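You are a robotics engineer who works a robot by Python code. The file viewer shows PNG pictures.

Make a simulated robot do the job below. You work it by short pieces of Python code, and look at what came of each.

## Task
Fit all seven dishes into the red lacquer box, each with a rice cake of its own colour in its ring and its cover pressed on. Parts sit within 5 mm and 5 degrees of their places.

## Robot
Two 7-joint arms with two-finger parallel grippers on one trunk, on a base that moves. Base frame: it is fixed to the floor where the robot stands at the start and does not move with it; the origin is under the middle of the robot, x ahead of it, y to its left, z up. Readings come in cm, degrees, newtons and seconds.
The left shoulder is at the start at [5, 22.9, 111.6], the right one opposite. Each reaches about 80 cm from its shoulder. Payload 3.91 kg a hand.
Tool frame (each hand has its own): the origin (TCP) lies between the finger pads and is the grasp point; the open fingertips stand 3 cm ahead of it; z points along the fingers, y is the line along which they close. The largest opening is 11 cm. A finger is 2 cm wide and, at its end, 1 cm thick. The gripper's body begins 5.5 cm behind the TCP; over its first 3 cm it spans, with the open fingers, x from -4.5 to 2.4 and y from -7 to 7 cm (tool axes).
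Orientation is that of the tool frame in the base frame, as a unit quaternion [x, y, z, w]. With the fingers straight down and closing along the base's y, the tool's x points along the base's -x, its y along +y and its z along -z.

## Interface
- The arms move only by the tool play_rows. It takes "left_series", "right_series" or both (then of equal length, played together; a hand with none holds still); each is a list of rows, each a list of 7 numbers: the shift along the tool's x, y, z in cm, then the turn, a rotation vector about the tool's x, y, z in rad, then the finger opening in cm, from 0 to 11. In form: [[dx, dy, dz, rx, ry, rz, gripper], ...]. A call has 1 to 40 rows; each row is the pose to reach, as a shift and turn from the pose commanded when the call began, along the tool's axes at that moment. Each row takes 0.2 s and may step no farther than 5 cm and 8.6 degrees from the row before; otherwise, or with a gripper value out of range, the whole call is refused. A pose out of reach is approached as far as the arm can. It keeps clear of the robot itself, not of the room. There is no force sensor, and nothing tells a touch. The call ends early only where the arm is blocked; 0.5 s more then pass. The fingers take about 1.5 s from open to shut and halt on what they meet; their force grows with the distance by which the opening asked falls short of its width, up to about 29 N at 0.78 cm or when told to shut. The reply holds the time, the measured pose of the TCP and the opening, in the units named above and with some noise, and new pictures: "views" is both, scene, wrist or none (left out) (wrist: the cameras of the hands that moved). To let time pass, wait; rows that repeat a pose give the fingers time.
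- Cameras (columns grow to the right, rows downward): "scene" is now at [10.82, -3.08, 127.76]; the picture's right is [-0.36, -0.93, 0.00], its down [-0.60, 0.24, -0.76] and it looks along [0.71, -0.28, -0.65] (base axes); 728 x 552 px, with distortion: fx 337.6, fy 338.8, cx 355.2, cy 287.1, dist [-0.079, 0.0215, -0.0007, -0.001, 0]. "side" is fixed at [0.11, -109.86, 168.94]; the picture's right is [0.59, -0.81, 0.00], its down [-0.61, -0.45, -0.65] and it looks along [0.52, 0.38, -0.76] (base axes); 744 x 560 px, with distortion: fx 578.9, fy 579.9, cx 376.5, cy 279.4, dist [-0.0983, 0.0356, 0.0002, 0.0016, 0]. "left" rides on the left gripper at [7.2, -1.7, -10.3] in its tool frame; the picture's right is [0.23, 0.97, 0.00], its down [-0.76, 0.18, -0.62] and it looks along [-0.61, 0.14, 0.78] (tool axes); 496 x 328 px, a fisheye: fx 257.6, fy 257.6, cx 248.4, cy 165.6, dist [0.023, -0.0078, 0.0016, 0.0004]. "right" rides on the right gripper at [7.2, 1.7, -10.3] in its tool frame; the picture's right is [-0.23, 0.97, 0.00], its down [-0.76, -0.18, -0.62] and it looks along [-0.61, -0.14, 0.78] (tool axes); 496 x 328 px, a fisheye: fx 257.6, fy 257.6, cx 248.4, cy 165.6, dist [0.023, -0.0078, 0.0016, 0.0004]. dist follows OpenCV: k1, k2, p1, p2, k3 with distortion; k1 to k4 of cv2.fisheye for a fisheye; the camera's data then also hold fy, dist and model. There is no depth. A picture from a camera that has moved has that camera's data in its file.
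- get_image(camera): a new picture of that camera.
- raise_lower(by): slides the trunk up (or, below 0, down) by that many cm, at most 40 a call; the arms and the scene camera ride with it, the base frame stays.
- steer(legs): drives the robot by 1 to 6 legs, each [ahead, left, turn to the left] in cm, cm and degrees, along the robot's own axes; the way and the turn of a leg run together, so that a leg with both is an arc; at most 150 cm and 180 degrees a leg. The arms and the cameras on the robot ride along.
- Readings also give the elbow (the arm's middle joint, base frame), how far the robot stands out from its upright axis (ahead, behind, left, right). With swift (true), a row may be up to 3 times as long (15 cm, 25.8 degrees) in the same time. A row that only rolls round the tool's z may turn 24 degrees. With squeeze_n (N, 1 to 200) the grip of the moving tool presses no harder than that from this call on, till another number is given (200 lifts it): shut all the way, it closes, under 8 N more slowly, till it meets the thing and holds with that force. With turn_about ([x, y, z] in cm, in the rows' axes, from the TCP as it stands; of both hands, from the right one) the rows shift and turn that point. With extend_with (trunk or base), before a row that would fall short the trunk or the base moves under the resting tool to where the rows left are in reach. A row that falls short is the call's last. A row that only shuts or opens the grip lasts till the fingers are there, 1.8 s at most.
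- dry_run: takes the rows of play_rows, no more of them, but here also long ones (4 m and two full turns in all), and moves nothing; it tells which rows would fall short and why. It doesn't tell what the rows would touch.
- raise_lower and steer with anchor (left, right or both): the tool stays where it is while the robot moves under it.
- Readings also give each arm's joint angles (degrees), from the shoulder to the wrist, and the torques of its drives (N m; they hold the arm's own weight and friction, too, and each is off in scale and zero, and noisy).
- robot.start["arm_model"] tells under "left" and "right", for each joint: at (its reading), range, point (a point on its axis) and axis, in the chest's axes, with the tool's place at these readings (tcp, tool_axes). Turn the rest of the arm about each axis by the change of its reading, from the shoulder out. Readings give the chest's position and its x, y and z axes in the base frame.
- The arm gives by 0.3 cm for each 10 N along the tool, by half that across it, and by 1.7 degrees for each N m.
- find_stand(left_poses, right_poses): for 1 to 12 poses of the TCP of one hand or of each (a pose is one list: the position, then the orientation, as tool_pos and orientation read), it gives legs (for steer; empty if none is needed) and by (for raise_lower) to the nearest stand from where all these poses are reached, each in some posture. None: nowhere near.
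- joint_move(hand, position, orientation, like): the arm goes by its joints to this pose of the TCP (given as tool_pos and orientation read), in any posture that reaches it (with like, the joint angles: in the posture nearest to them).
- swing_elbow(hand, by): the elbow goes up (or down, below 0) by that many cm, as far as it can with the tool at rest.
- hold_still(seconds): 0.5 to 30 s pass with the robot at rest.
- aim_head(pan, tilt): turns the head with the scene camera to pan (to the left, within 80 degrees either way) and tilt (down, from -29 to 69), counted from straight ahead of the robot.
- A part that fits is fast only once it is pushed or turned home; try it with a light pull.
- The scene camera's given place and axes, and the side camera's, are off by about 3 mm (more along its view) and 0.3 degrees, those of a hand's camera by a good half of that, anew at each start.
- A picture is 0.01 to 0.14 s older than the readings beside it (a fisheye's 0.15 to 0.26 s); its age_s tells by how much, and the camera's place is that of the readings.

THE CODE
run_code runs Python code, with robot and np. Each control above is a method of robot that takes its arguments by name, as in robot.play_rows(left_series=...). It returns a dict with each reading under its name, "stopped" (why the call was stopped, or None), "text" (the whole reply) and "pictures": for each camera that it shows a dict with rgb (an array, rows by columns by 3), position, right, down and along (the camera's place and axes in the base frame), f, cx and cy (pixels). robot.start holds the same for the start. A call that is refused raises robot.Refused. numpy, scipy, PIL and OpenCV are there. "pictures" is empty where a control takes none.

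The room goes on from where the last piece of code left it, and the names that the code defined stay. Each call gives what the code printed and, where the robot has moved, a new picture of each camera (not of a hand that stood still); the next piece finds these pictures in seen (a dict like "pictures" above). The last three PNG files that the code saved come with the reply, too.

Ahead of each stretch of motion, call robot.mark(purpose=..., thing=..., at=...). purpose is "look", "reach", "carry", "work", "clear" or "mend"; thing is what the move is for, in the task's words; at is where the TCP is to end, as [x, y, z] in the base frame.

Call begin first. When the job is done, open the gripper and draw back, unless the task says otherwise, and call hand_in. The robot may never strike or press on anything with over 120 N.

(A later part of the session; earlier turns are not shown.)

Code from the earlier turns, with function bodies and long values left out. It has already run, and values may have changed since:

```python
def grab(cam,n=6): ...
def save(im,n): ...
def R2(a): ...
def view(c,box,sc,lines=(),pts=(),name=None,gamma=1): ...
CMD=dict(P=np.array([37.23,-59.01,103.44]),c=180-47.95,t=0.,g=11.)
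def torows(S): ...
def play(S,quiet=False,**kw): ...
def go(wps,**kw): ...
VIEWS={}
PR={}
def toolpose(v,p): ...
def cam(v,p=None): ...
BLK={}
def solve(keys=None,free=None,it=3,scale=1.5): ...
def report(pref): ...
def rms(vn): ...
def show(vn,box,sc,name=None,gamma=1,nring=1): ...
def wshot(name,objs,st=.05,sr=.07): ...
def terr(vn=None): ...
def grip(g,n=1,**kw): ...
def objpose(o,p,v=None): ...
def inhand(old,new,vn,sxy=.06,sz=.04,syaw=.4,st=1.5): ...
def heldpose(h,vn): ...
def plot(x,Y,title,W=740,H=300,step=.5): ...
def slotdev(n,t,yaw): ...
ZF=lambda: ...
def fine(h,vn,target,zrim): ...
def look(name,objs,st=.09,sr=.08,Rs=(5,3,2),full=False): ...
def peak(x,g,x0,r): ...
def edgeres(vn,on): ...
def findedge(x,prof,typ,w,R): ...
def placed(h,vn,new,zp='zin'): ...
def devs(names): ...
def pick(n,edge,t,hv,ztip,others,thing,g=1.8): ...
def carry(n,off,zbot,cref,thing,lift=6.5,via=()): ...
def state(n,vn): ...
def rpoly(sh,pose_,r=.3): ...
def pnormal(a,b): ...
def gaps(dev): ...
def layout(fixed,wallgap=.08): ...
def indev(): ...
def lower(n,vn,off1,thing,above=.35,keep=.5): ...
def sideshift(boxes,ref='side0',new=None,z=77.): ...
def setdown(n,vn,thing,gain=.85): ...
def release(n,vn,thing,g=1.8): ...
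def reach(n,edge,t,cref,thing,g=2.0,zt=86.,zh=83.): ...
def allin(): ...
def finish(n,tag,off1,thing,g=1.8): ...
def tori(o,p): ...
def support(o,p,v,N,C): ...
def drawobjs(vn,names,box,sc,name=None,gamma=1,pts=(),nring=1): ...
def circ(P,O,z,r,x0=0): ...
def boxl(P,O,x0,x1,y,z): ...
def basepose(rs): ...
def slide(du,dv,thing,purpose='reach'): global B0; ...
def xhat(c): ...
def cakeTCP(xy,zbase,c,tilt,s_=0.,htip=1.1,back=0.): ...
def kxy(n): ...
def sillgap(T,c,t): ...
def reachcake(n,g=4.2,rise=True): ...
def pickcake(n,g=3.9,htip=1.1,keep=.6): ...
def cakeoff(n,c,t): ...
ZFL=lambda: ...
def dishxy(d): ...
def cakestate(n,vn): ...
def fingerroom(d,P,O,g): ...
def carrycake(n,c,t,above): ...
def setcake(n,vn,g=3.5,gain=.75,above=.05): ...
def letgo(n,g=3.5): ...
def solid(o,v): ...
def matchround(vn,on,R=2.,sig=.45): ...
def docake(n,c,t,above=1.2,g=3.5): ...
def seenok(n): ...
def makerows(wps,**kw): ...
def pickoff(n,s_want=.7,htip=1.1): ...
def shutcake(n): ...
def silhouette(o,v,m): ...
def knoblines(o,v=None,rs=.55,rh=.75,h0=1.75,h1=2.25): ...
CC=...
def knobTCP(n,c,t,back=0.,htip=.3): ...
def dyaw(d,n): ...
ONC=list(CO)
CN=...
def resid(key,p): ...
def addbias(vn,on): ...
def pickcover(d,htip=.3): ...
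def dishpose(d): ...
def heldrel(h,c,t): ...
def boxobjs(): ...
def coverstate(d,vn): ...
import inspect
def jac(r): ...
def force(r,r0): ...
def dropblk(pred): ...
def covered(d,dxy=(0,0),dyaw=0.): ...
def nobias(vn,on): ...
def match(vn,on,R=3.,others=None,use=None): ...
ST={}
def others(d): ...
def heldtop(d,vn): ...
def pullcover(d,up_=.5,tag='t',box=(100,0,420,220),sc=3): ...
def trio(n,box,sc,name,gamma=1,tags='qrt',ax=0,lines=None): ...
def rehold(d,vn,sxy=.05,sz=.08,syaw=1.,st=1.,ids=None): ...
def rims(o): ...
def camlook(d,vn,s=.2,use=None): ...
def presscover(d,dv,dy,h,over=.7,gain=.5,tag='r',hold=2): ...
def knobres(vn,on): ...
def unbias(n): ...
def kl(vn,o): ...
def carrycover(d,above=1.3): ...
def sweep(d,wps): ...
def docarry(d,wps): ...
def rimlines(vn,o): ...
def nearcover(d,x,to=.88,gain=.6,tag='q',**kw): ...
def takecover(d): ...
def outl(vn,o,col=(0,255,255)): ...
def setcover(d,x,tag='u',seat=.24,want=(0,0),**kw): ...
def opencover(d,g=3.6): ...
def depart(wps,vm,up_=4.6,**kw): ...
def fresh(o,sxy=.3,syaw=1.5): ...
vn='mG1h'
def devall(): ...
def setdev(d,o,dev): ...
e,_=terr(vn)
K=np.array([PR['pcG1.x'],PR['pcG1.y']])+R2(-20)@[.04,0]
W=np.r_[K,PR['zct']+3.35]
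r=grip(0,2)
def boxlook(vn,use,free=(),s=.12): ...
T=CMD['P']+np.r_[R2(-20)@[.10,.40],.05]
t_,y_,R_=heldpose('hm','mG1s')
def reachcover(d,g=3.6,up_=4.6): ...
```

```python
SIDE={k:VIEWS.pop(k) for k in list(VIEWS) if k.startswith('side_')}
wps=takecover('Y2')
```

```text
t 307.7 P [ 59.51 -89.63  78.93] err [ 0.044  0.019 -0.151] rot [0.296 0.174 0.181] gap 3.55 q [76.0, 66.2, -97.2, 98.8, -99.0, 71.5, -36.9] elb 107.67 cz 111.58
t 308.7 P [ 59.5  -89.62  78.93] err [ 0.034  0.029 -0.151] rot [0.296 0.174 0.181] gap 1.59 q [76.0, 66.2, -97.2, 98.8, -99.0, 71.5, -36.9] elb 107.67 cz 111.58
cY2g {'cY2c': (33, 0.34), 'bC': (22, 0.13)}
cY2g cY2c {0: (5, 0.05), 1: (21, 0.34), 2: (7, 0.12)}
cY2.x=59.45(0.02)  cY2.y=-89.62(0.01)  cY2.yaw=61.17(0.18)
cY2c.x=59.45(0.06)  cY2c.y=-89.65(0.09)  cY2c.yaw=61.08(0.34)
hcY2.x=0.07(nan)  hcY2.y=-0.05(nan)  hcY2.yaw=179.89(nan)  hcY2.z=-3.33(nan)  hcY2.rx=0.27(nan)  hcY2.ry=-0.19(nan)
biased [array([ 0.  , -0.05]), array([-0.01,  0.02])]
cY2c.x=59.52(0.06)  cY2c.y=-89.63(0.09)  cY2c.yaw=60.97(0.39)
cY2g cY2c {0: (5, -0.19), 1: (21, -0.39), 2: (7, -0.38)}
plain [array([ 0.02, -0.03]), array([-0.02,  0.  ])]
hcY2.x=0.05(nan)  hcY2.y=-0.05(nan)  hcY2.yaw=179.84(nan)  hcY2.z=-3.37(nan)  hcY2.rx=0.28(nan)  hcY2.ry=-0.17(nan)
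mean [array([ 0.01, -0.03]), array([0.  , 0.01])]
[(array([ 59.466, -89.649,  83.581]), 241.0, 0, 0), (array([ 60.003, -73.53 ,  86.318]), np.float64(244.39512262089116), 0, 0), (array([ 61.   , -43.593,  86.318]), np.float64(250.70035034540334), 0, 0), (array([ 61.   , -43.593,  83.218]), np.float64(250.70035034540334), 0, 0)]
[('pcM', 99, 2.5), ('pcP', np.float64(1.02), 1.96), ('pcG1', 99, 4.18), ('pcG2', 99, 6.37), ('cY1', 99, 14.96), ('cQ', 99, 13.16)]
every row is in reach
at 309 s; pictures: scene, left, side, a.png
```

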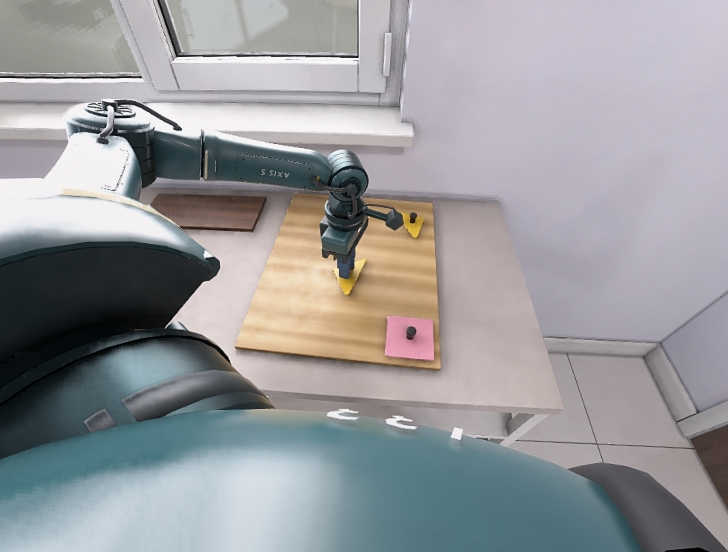

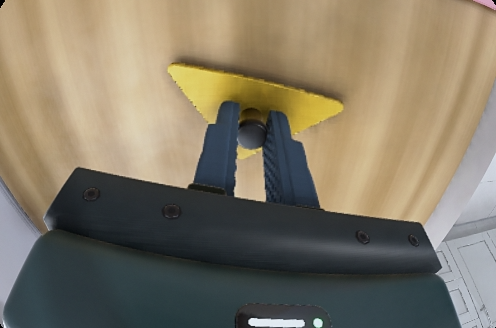

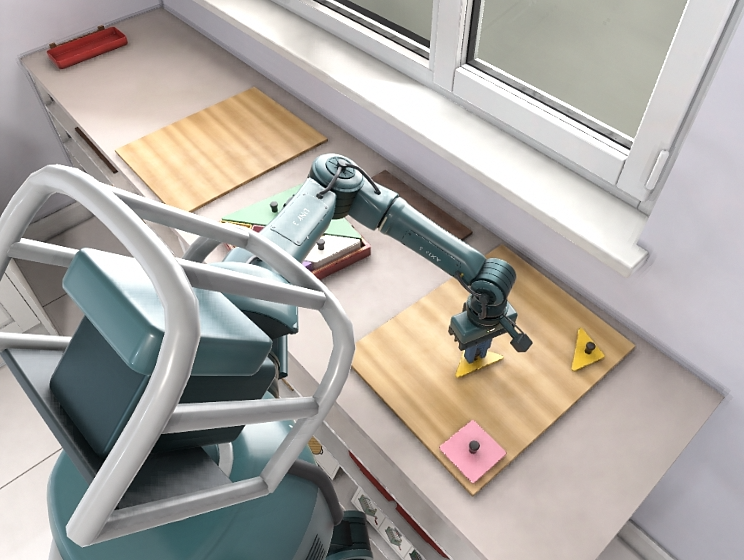

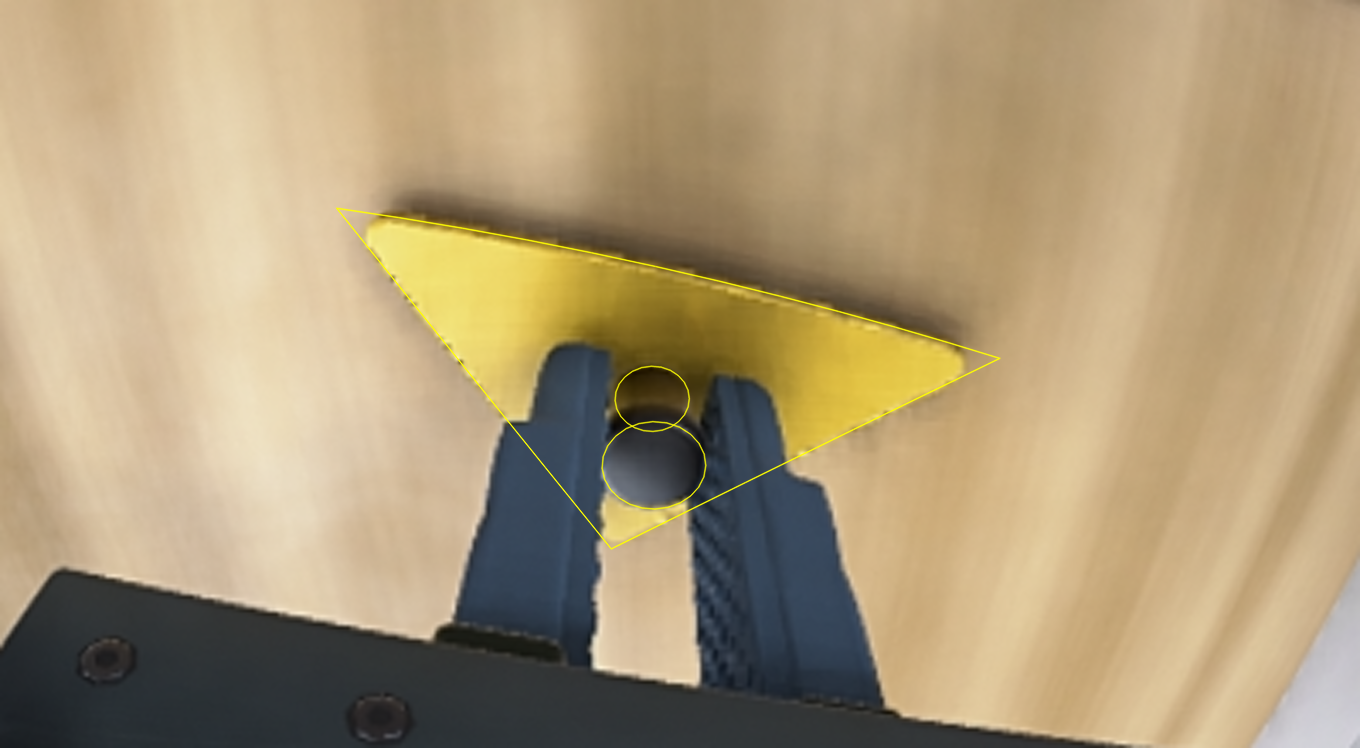

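```python
PR['hcY2.y']=-.015
wps=carrycover('Y2',above=1.4); wps=[wps[0],(wps[1][0]+[0,0,.6],)+wps[1][1:],(wps[2][0]+[0,0,.6],)+wps[2][1:],wps[3]]; print(sweep('Y2',wps))
x=docarry('Y2',wps); dropblk(lambda k:k==('cY2p','pY2')); report(['v_cY2p'])
c=cam('cY2p'); L=rimlines('cY2p','pY2')+kl('cY2p','hcY2')+outl('cY2p','pcG1')+outl('cY2p','pcP')+outl('cY2p','pcG2')
save(np.concatenate([view(c,(130,20,390,170),5,gamma=.8),view(c,(130,20,390,170),5,gamma=.8,lines=L)]),'a.png')
```

```text
[('pcM', 99, 2.57), ('pcP', np.float64(1.63), 2.12), ('pcG1', 99, 4.18), ('pcG2', 99, 6.37), ('cY1', 99, 14.93), ('cQ', 99, 13.17)]
t 313.8 P [ 60.97 -43.46  83.41] err [-0.     0.123  0.092] rot [ 0.479 -0.081 -0.078] gap 1.59 q [85.1, 124.8, -106.0, 88.4, -87.0, 70.0, -99.1] elb 112.48 cz 111.62
cY2p {'pY1': (5, 0.13), 'pQ': (15, 0.07), 'box': (13, 0.06)}
 cover-dish xy, top above rim, yaw [-0.123  0.242  1.429 -0.096]
cY2p hcY2 {0: (5, 0.59), 1: (23, 1.14), 2: (7, 0.18)}
knob [array([-0.01, -0.01]), array([0.01, 0.  ])]
cY2p pY2 {1: (13, 0.62)}
v_cY2p.x=-0.13(0.02)  v_cY2p.rx=0.01(0.12)  v_cY2p.y=0.09(0.03)  v_cY2p.ry=-0.01(0.11)  v_cY2p.z=-0.06(0.02)  v_cY2p.rz=-0.02(0.11)
at 314 s; pictures: scene, left, side, a.png
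```

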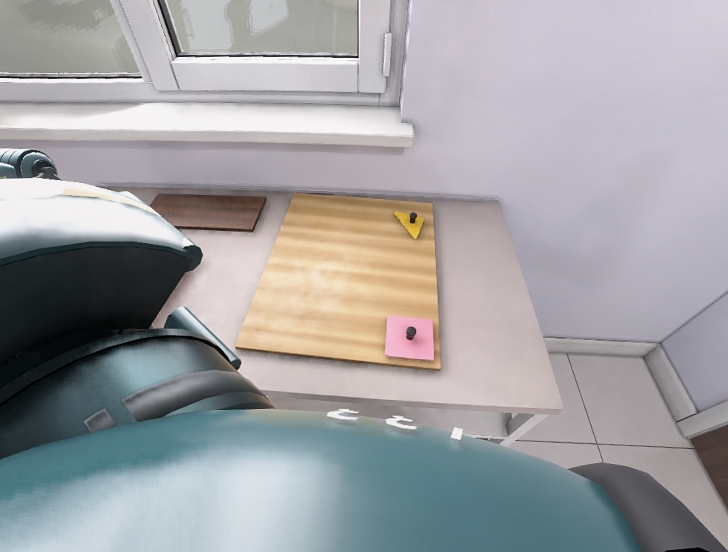

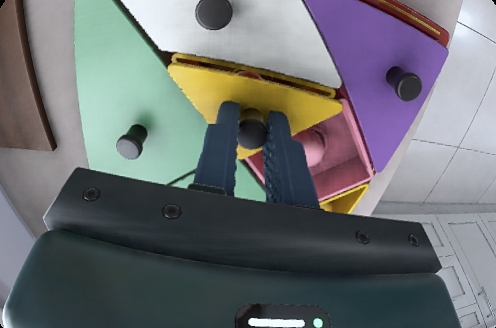

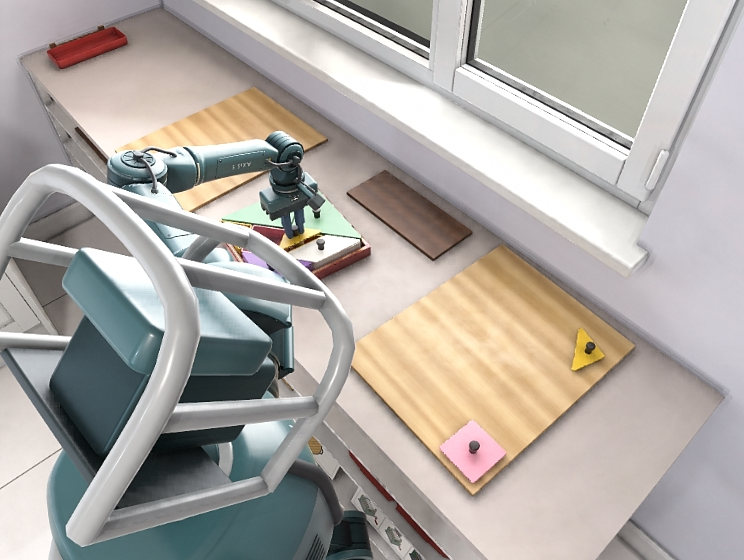

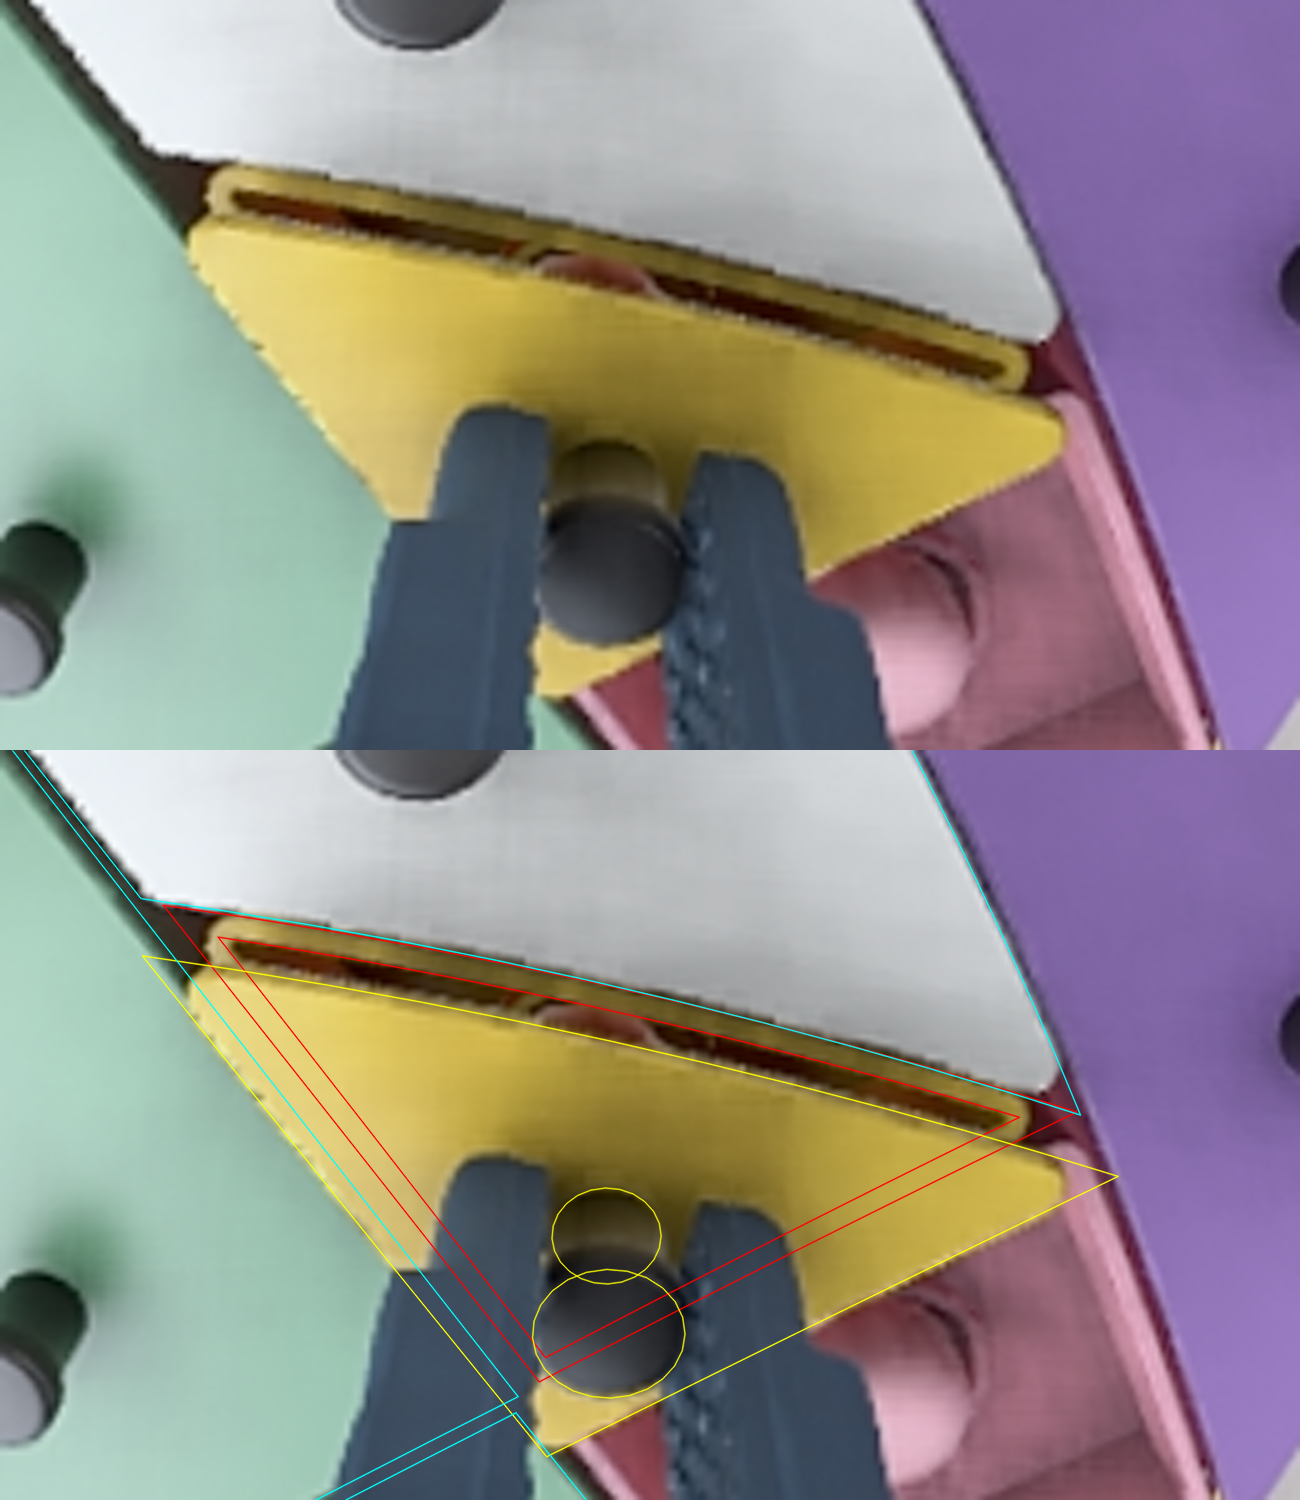

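```python
want=R2(-20)@[0,.06]; xx=x.copy(); xx[:2]-=want
x=nearcover('Y2',xx,to=.92); print('box axes',R2(20)@x[:2])
c=cam('cY2q'); L=rimlines('cY2q','pY2')+kl('cY2q','hcY2')+outl('cY2q','pcG1')+outl('cY2q','pcP')
save(np.concatenate([view(c,(130,20,390,170),5,gamma=.8),view(c,(130,20,390,170),5,gamma=.8,lines=L)]),'a.png')
```

```text
t 314.9 P [ 61.2  -43.55  82.78] err [ 0.143  0.144 -0.029] rot [ 0.479 -0.081 -0.145] gap 1.59 q [85.3, 124.0, -107.1, 87.7, -86.9, 69.2, -99.0] elb 112.39 cz 111.62
cY2q {'pY1': (3, 0.13), 'pQ': (13, 0.06), 'box': (15, 0.07)}
 cover-dish xy, top above rim, yaw [ 0.113  0.154  0.879 -0.101]
box axes [0.054 0.183]
at 315 s; pictures: scene, left, side, a.png
```

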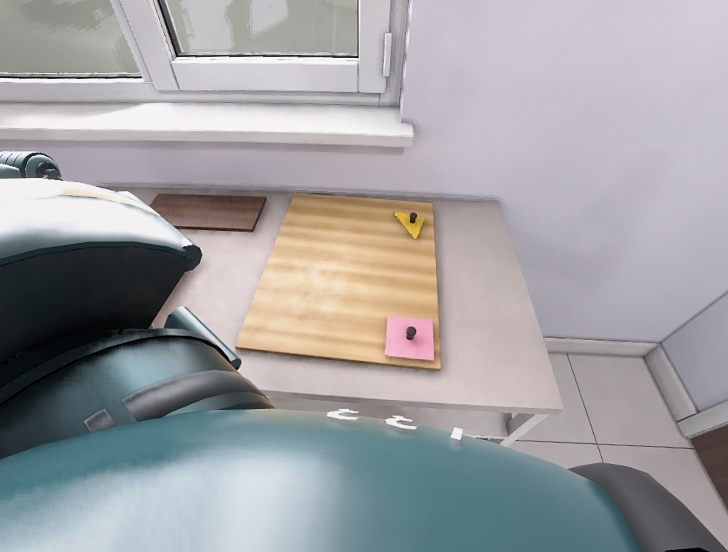

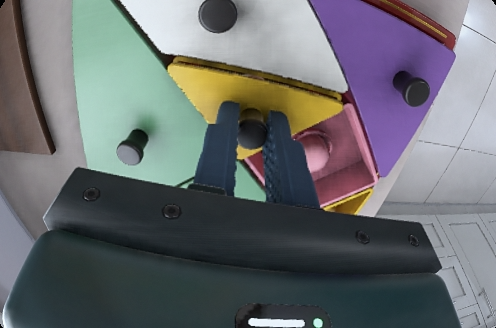

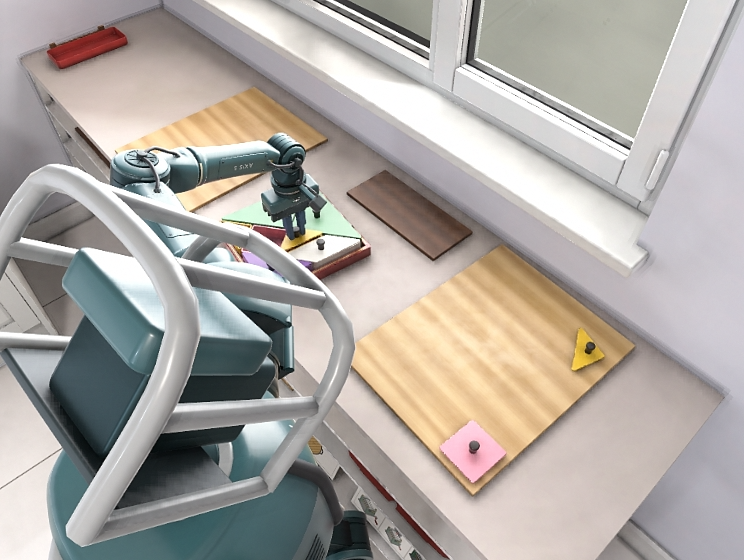

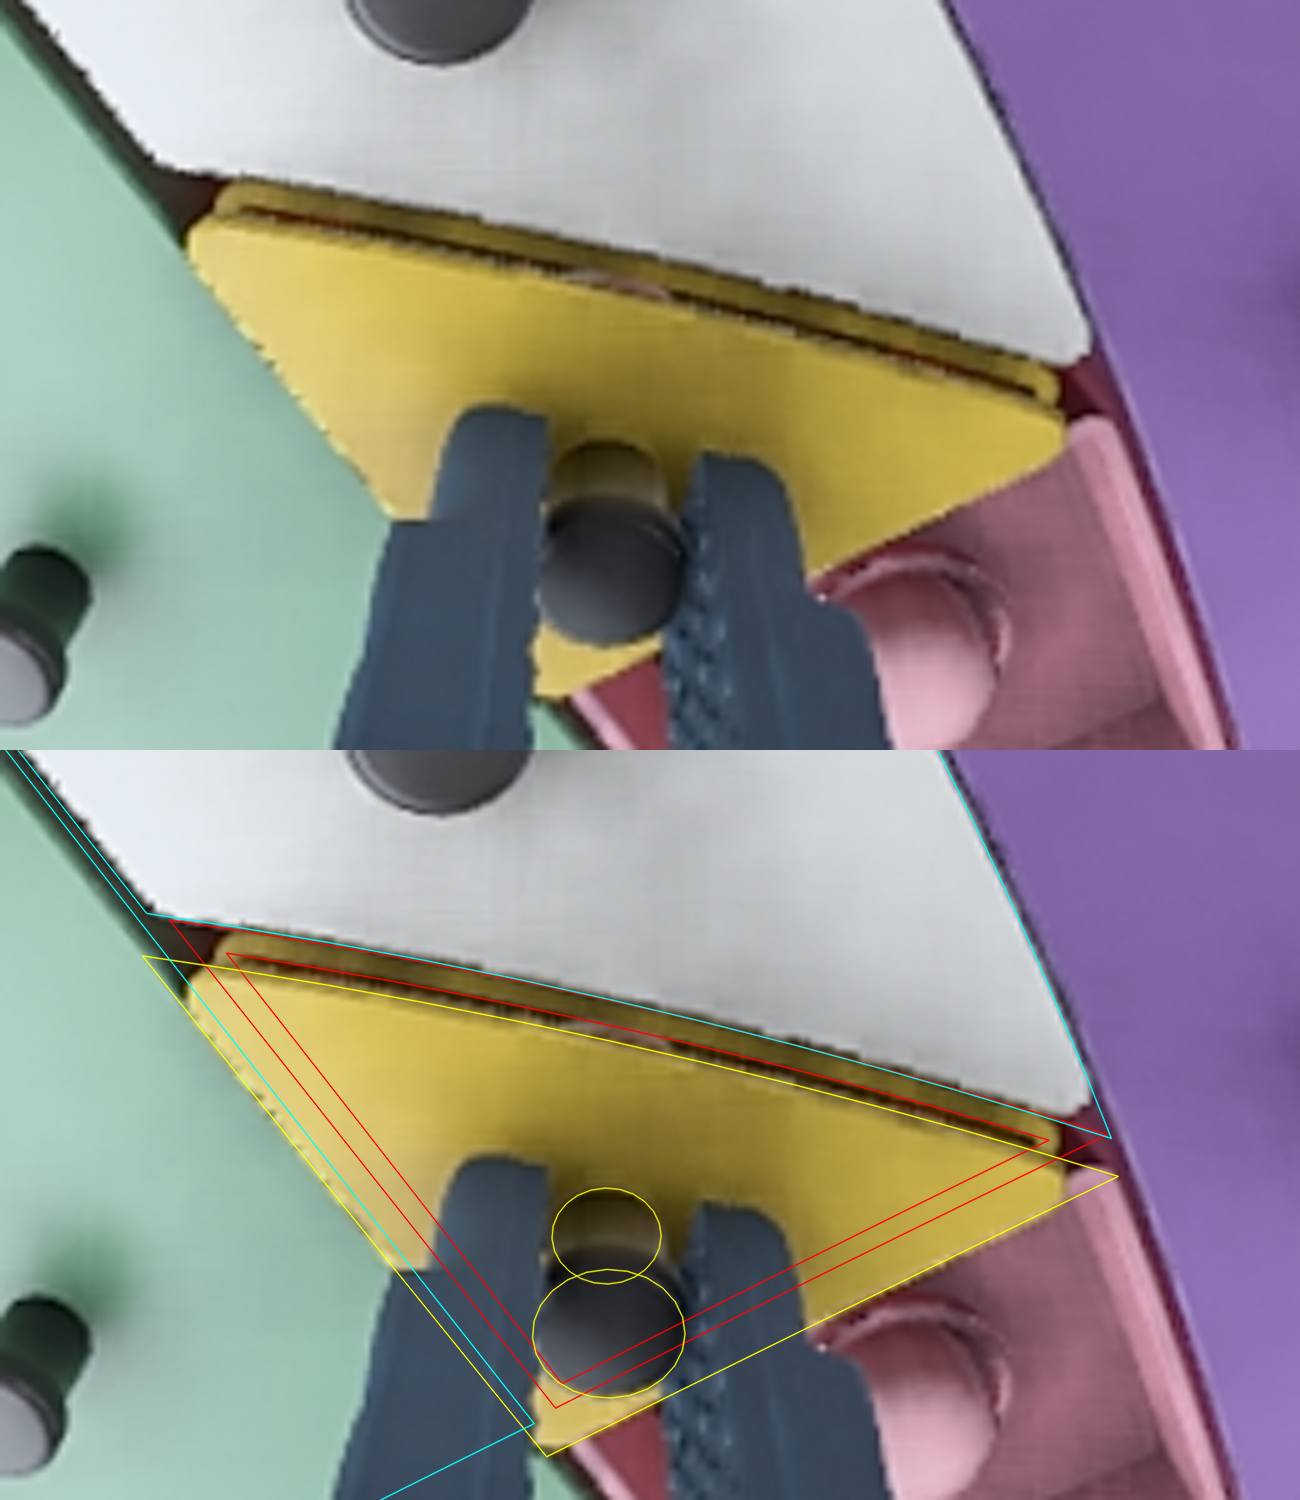

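```python
xx=x.copy(); xx[:2]-=want
x=nearcover('Y2',xx,to=.8,gain=.6,tag='q2'); print('box axes',R2(20)@x[:2])
```

```text
t 315.8 P [ 60.96 -43.58  82.76] err [-0.041  0.173  0.03 ] rot [ 0.479 -0.081 -0.216] gap 1.59 q [85.3, 124.0, -107.2, 88.0, -86.9, 68.9, -98.8] elb 112.39 cz 111.62
cY2q2 {'pY1': (3, 0.17), 'pQ': (13, 0.07), 'box': (15, 0.11)}
 cover-dish xy, top above rim, yaw [ 0.036  0.066  0.766 -0.104]
box axes [0.011 0.074]
at 316 s; pictures: scene, side
```

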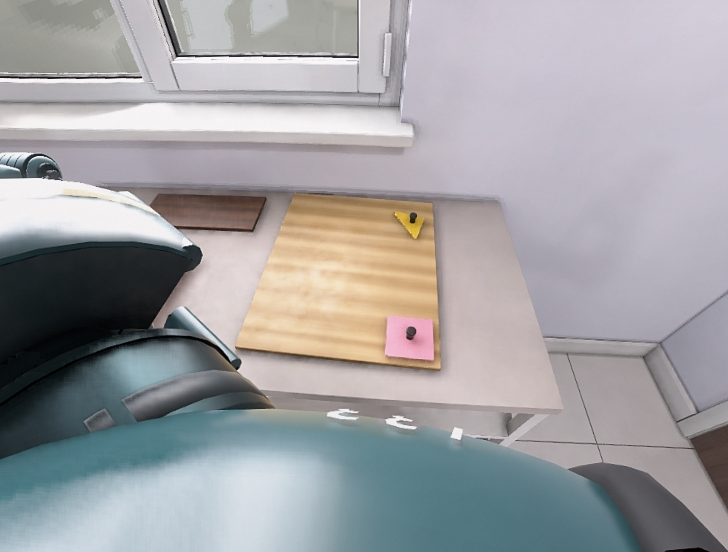

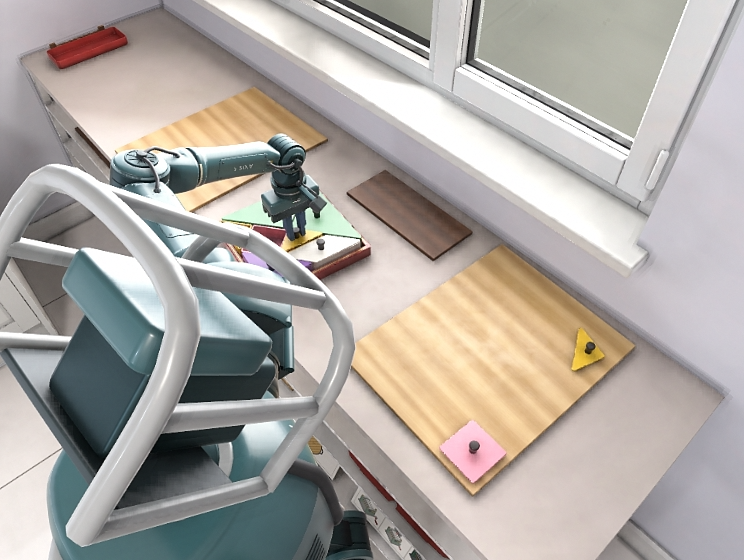

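```python
xr=presscover('Y2',x[:2]-want,x[3],x[2],over=1.85,gain=.3,hold=3); print('knob',knobres('cY2r','hcY2'))
trio('cY2',(130,20,390,170),5,'a.png',.8,tags='r')
```

```text
t 318.1 P [ 61.   -43.55  81.97] err [0.004 0.206 1.557] rot [ 0.559 -0.587  0.295] gap 1.59 q [85.5, 123.2, -109.4, 87.0, -86.6, 66.6, -98.5] elb 111.98 cz 111.74
force (array([  2.843,  -1.385, -33.1  ]), -30.004723002327637)
cY2r {'pY1': (1, 0.18), 'pQ': (17, 0.05), 'box': (18, 0.05)}
 cover-dish xy, top above rim, yaw [ 0.044  0.012 -0.075  0.422]
knob [array([-0.12,  0.02]), array([0.15, 0.  ])]
at 318 s; pictures: scene, left, side, a.png
```

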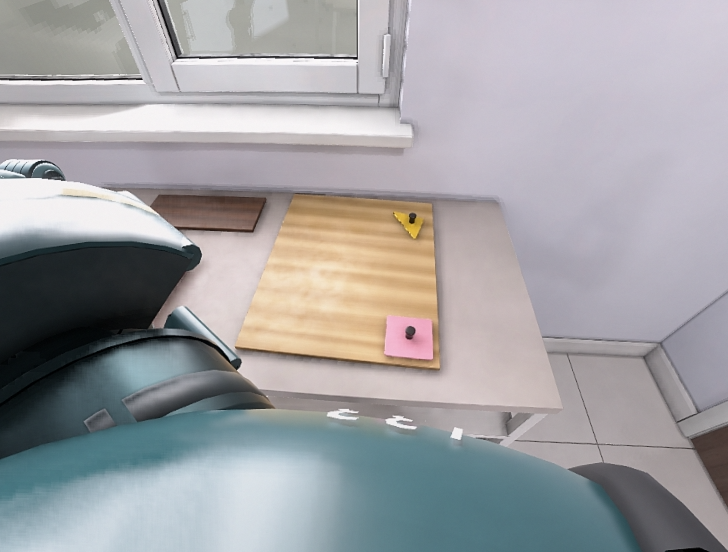

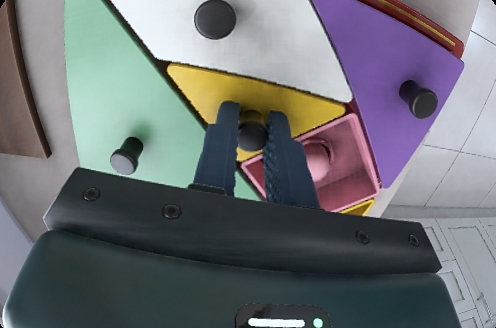

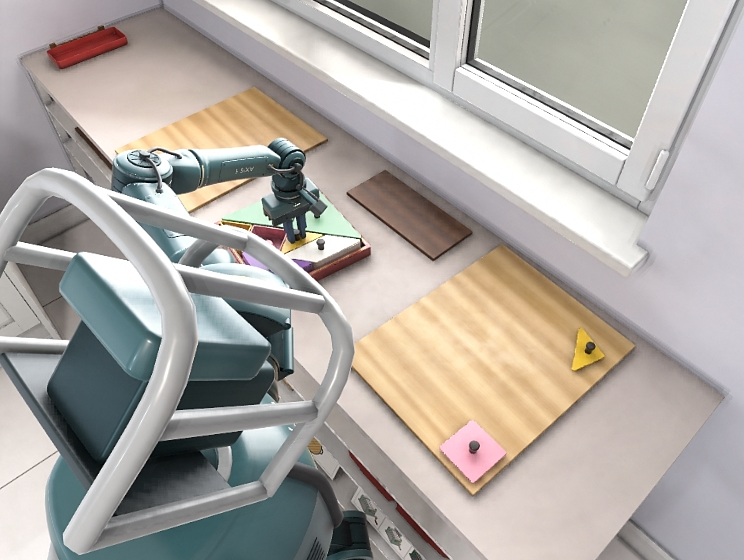

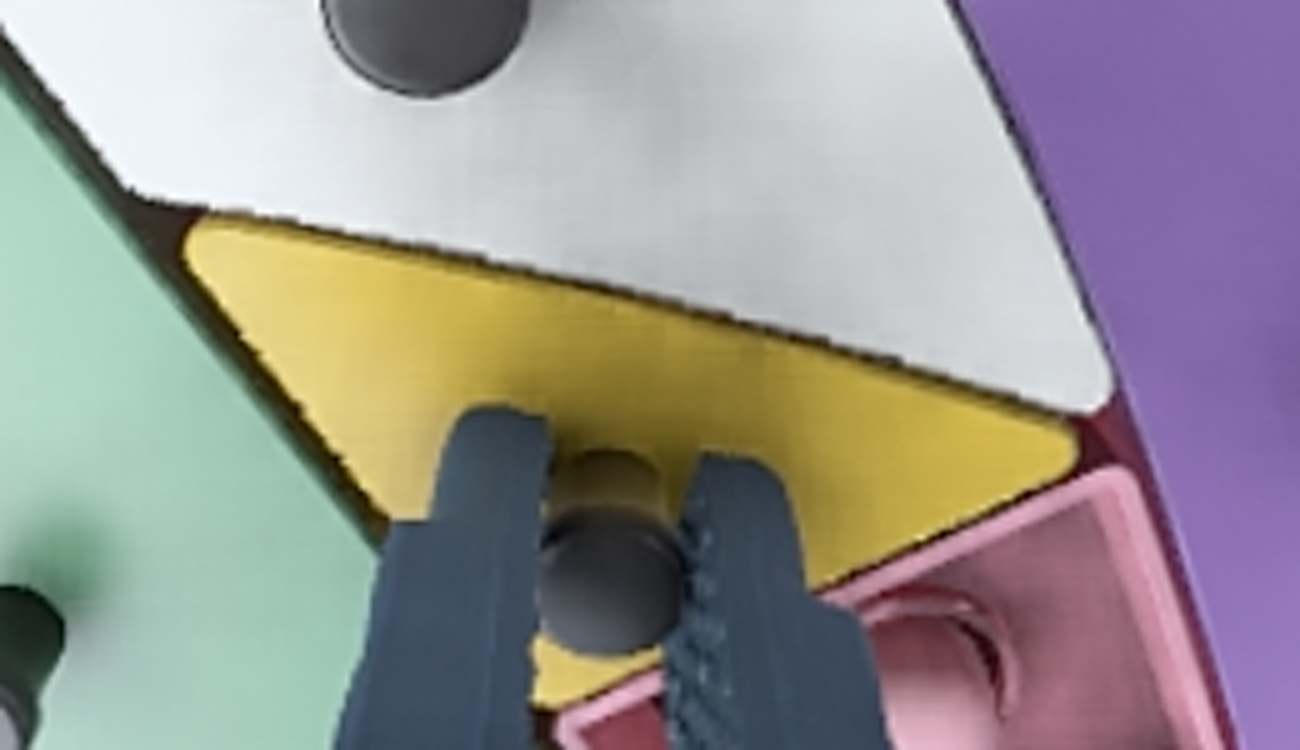

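```python
PR['hcY2.z']+=.29; ST['ZS']-=.3; print('knob',knobres('cY2r','hcY2'),heldtop('Y2','cY2r'))
xt=pullcover('Y2',up_=.65); print('knob',knobres('cY2t','hcY2'))
trio('cY2',(150,40,370,130),6,'a.png',.8,tags='qt')
```

```text
knob [array([0.02, 0.01]), array([-0.06,  0.02])] [0.04  0.01  0.215 0.422]
t 319.8 P [ 61.05 -43.65  82.69] err [0.054 0.106 0.077] rot [ 0.386 -0.147  0.135] gap 1.59 q [85.2, 124.1, -107.3, 88.2, -86.9, 68.8, -98.2] elb 112.4 cz 111.74
force (array([ 1.801, -0.116, -1.895]), -0.13900548461602932)
cY2t {'pY1': (2, 0.18), 'pQ': (14, 0.07), 'box': (17, 0.11)}
 cover-dish xy, top above rim, yaw [-0.063 -0.02   0.988  0.336]
knob [array([0.03, 0.  ]), array([-0.05,  0.  ])]
at 320 s; pictures: scene, left, side, a.png
```

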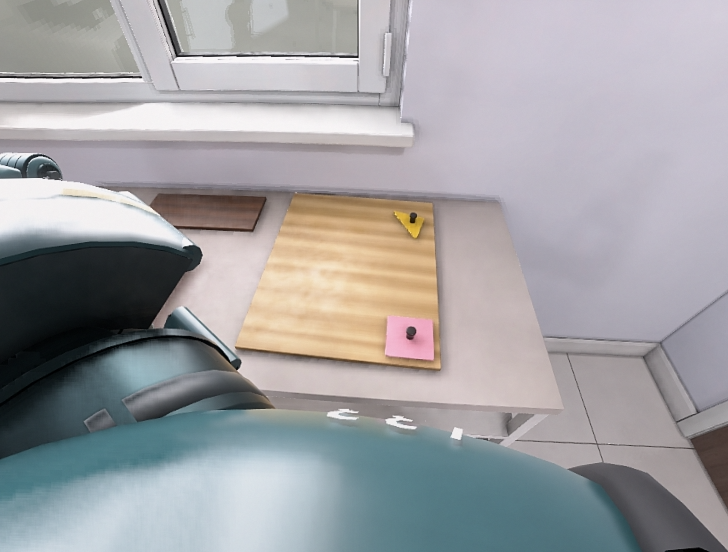

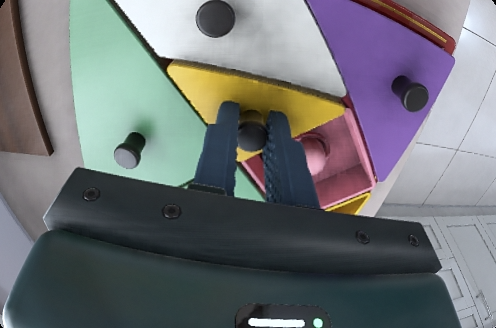

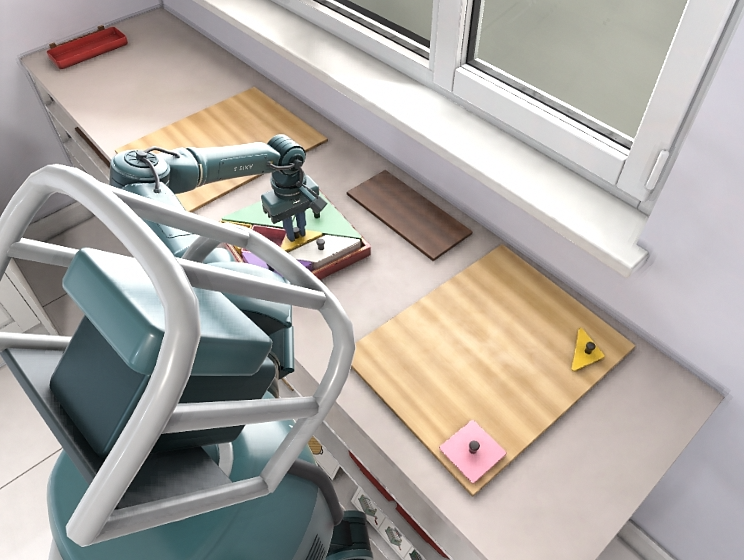

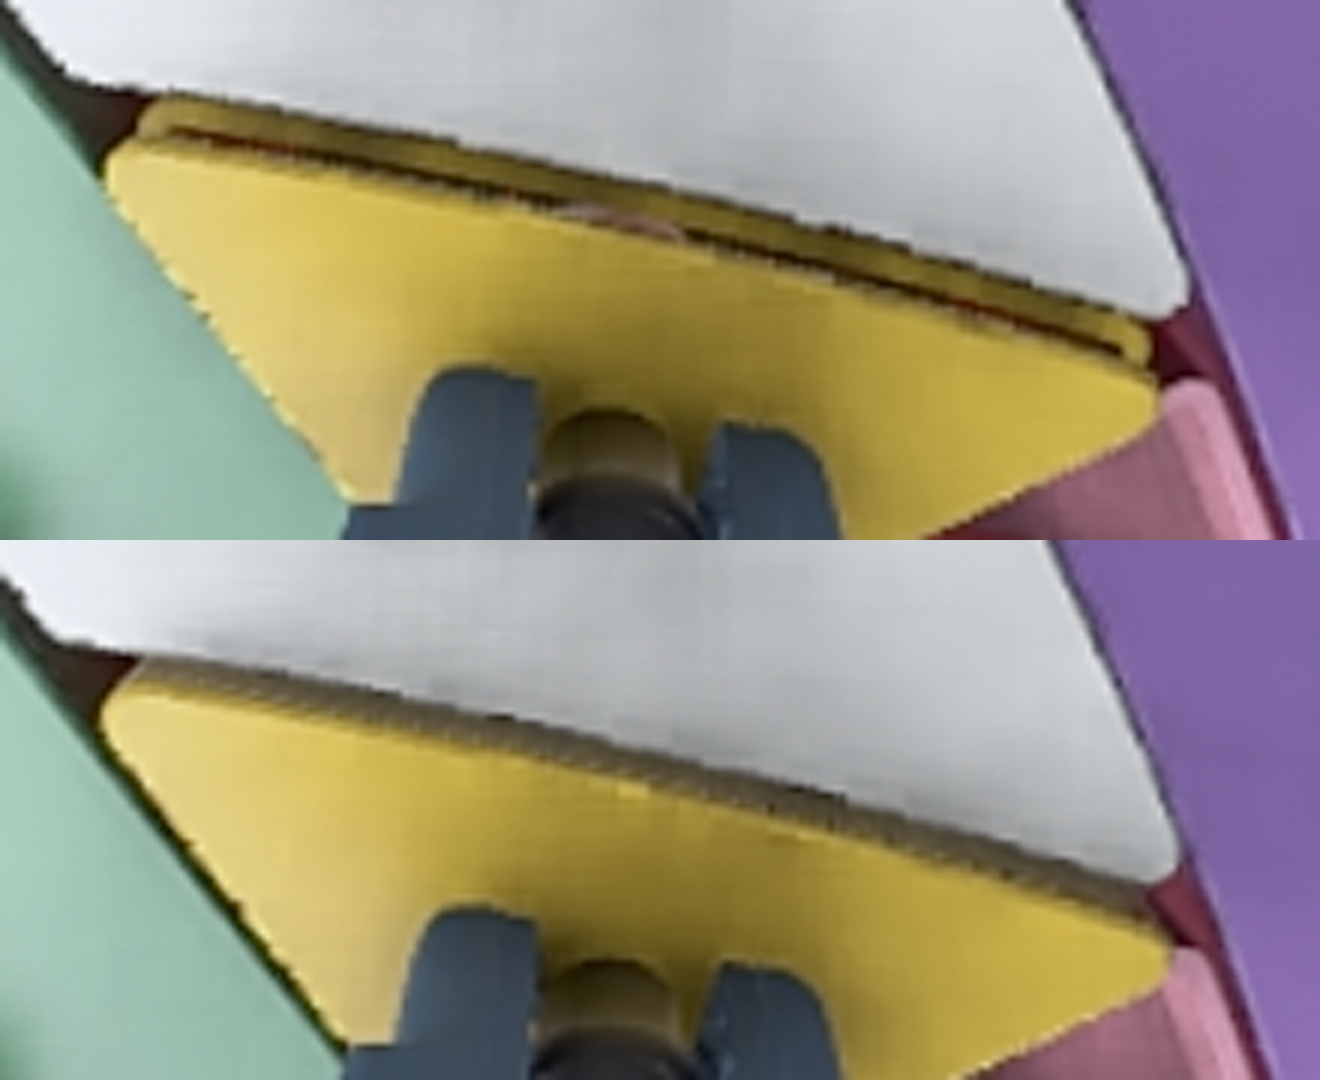

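```python
x=setcover('Y2',xt,seat=.27,want=R2(-20)@[.05,.12]); print('box axes',R2(20)@x[:2])
```

```text
t 321.1 P [ 60.99 -43.67  81.97] err [-0.082  0.028  0.075] rot [ 0.386 -0.147  0.042] gap 1.59 q [85.5, 123.6, -108.8, 87.5, -86.7, 67.6, -98.4] elb 112.22 cz 111.74
force (array([ 0.167,  0.037, -0.349]), -0.18724524402793663)
cY2u {'pY1': (1, 0.16), 'pQ': (17, 0.07), 'box': (17, 0.09)}
 cover-dish xy, top above rim, yaw [0.089 0.097 0.291 0.191]
box axes [0.05  0.122]
at 321 s; pictures: scene, left, side
```

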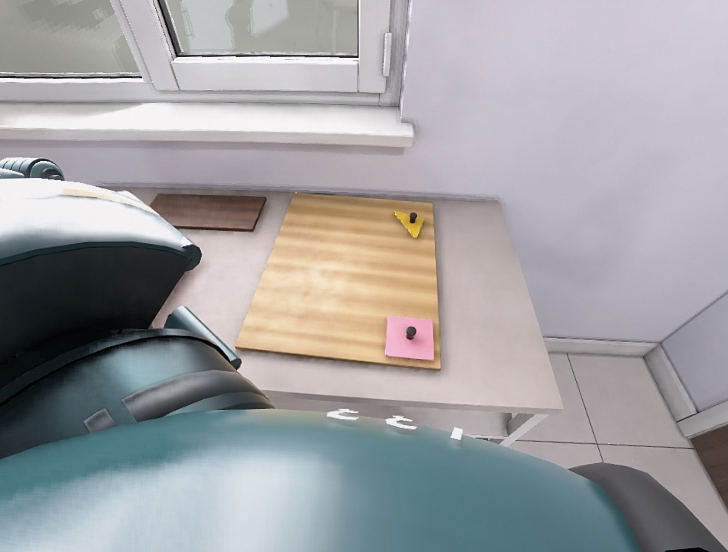

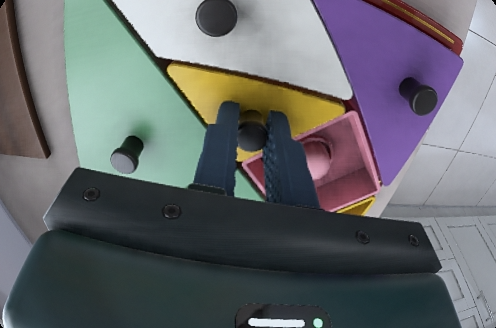

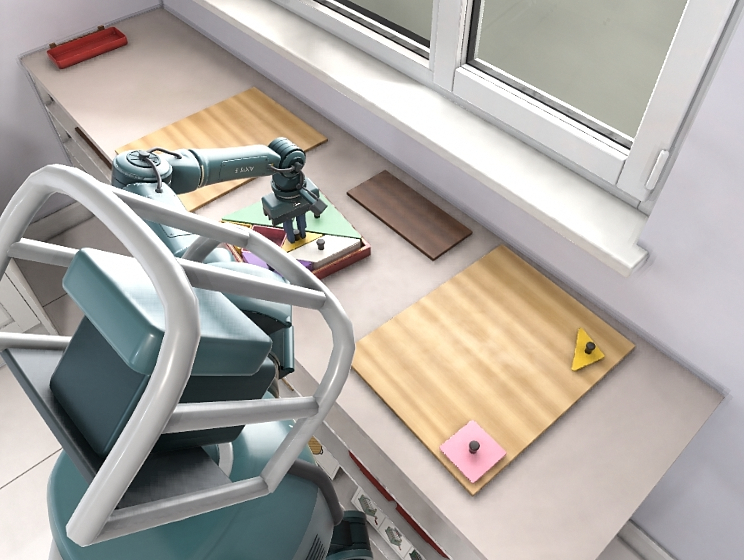

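```python
covered('Y2',x[:2],x[3])
def opencover(d,g=3.6,dz=.12):
    robot.mark(purpose='clear',thing=CN[d],at=[float(x) for x in CMD['P']+[0,0,4.6]])
    return play([np.r_[CMD['P']+[0,0,dz],CMD['c'],CMD['t'],g]]*2)
opencover('Y2',dz=.15)
reachcover('Q')
show('cQh',(100,0,420,230),4,'a.png');
```

```text
t 321.7 P [ 60.93 -43.49  82.2 ] err [-0.142  0.208  0.155] rot [ 0.359 -0.307  0.042] gap 3.63 q [85.4, 123.7, -108.4, 87.6, -86.7, 67.8, -98.5] elb 112.54 cz 111.74
first sideways row [0.    0.    2.062] [-0.02  -0.06   3.682]
t 326.6 P [ 43.11 -98.68  81.23] err [-0.     0.208 -0.309] rot [ 0.141 -0.181 -0.059] gap 3.63 q [78.5, 47.6, -98.5, 115.0, -104.6, 78.4, 12.8] elb 106.96 cz 111.79
cQh {'cQ': (37, 0.44), 'bC': (32, 0.5)}
cQ=0.08(0.01)  cQ.x=43.09(0.01)  cQ.y=-98.89(0.01)  cQ.yaw=-104.12(0.20)
v_cQh.x=0.00(0.02)  v_cQh.rx=-0.03(0.08)  v_cQh.y=-0.14(0.02)  v_cQh.ry=0.02(0.08)  v_cQh.z=-0.01(0.03)  v_cQh.rz=-0.01(0.08)
shift [-0.019  0.002] knob [array([0.  , 0.01]), array([ 0.  , -0.01])]
at 327 s; pictures: scene, left, side, a.png
```

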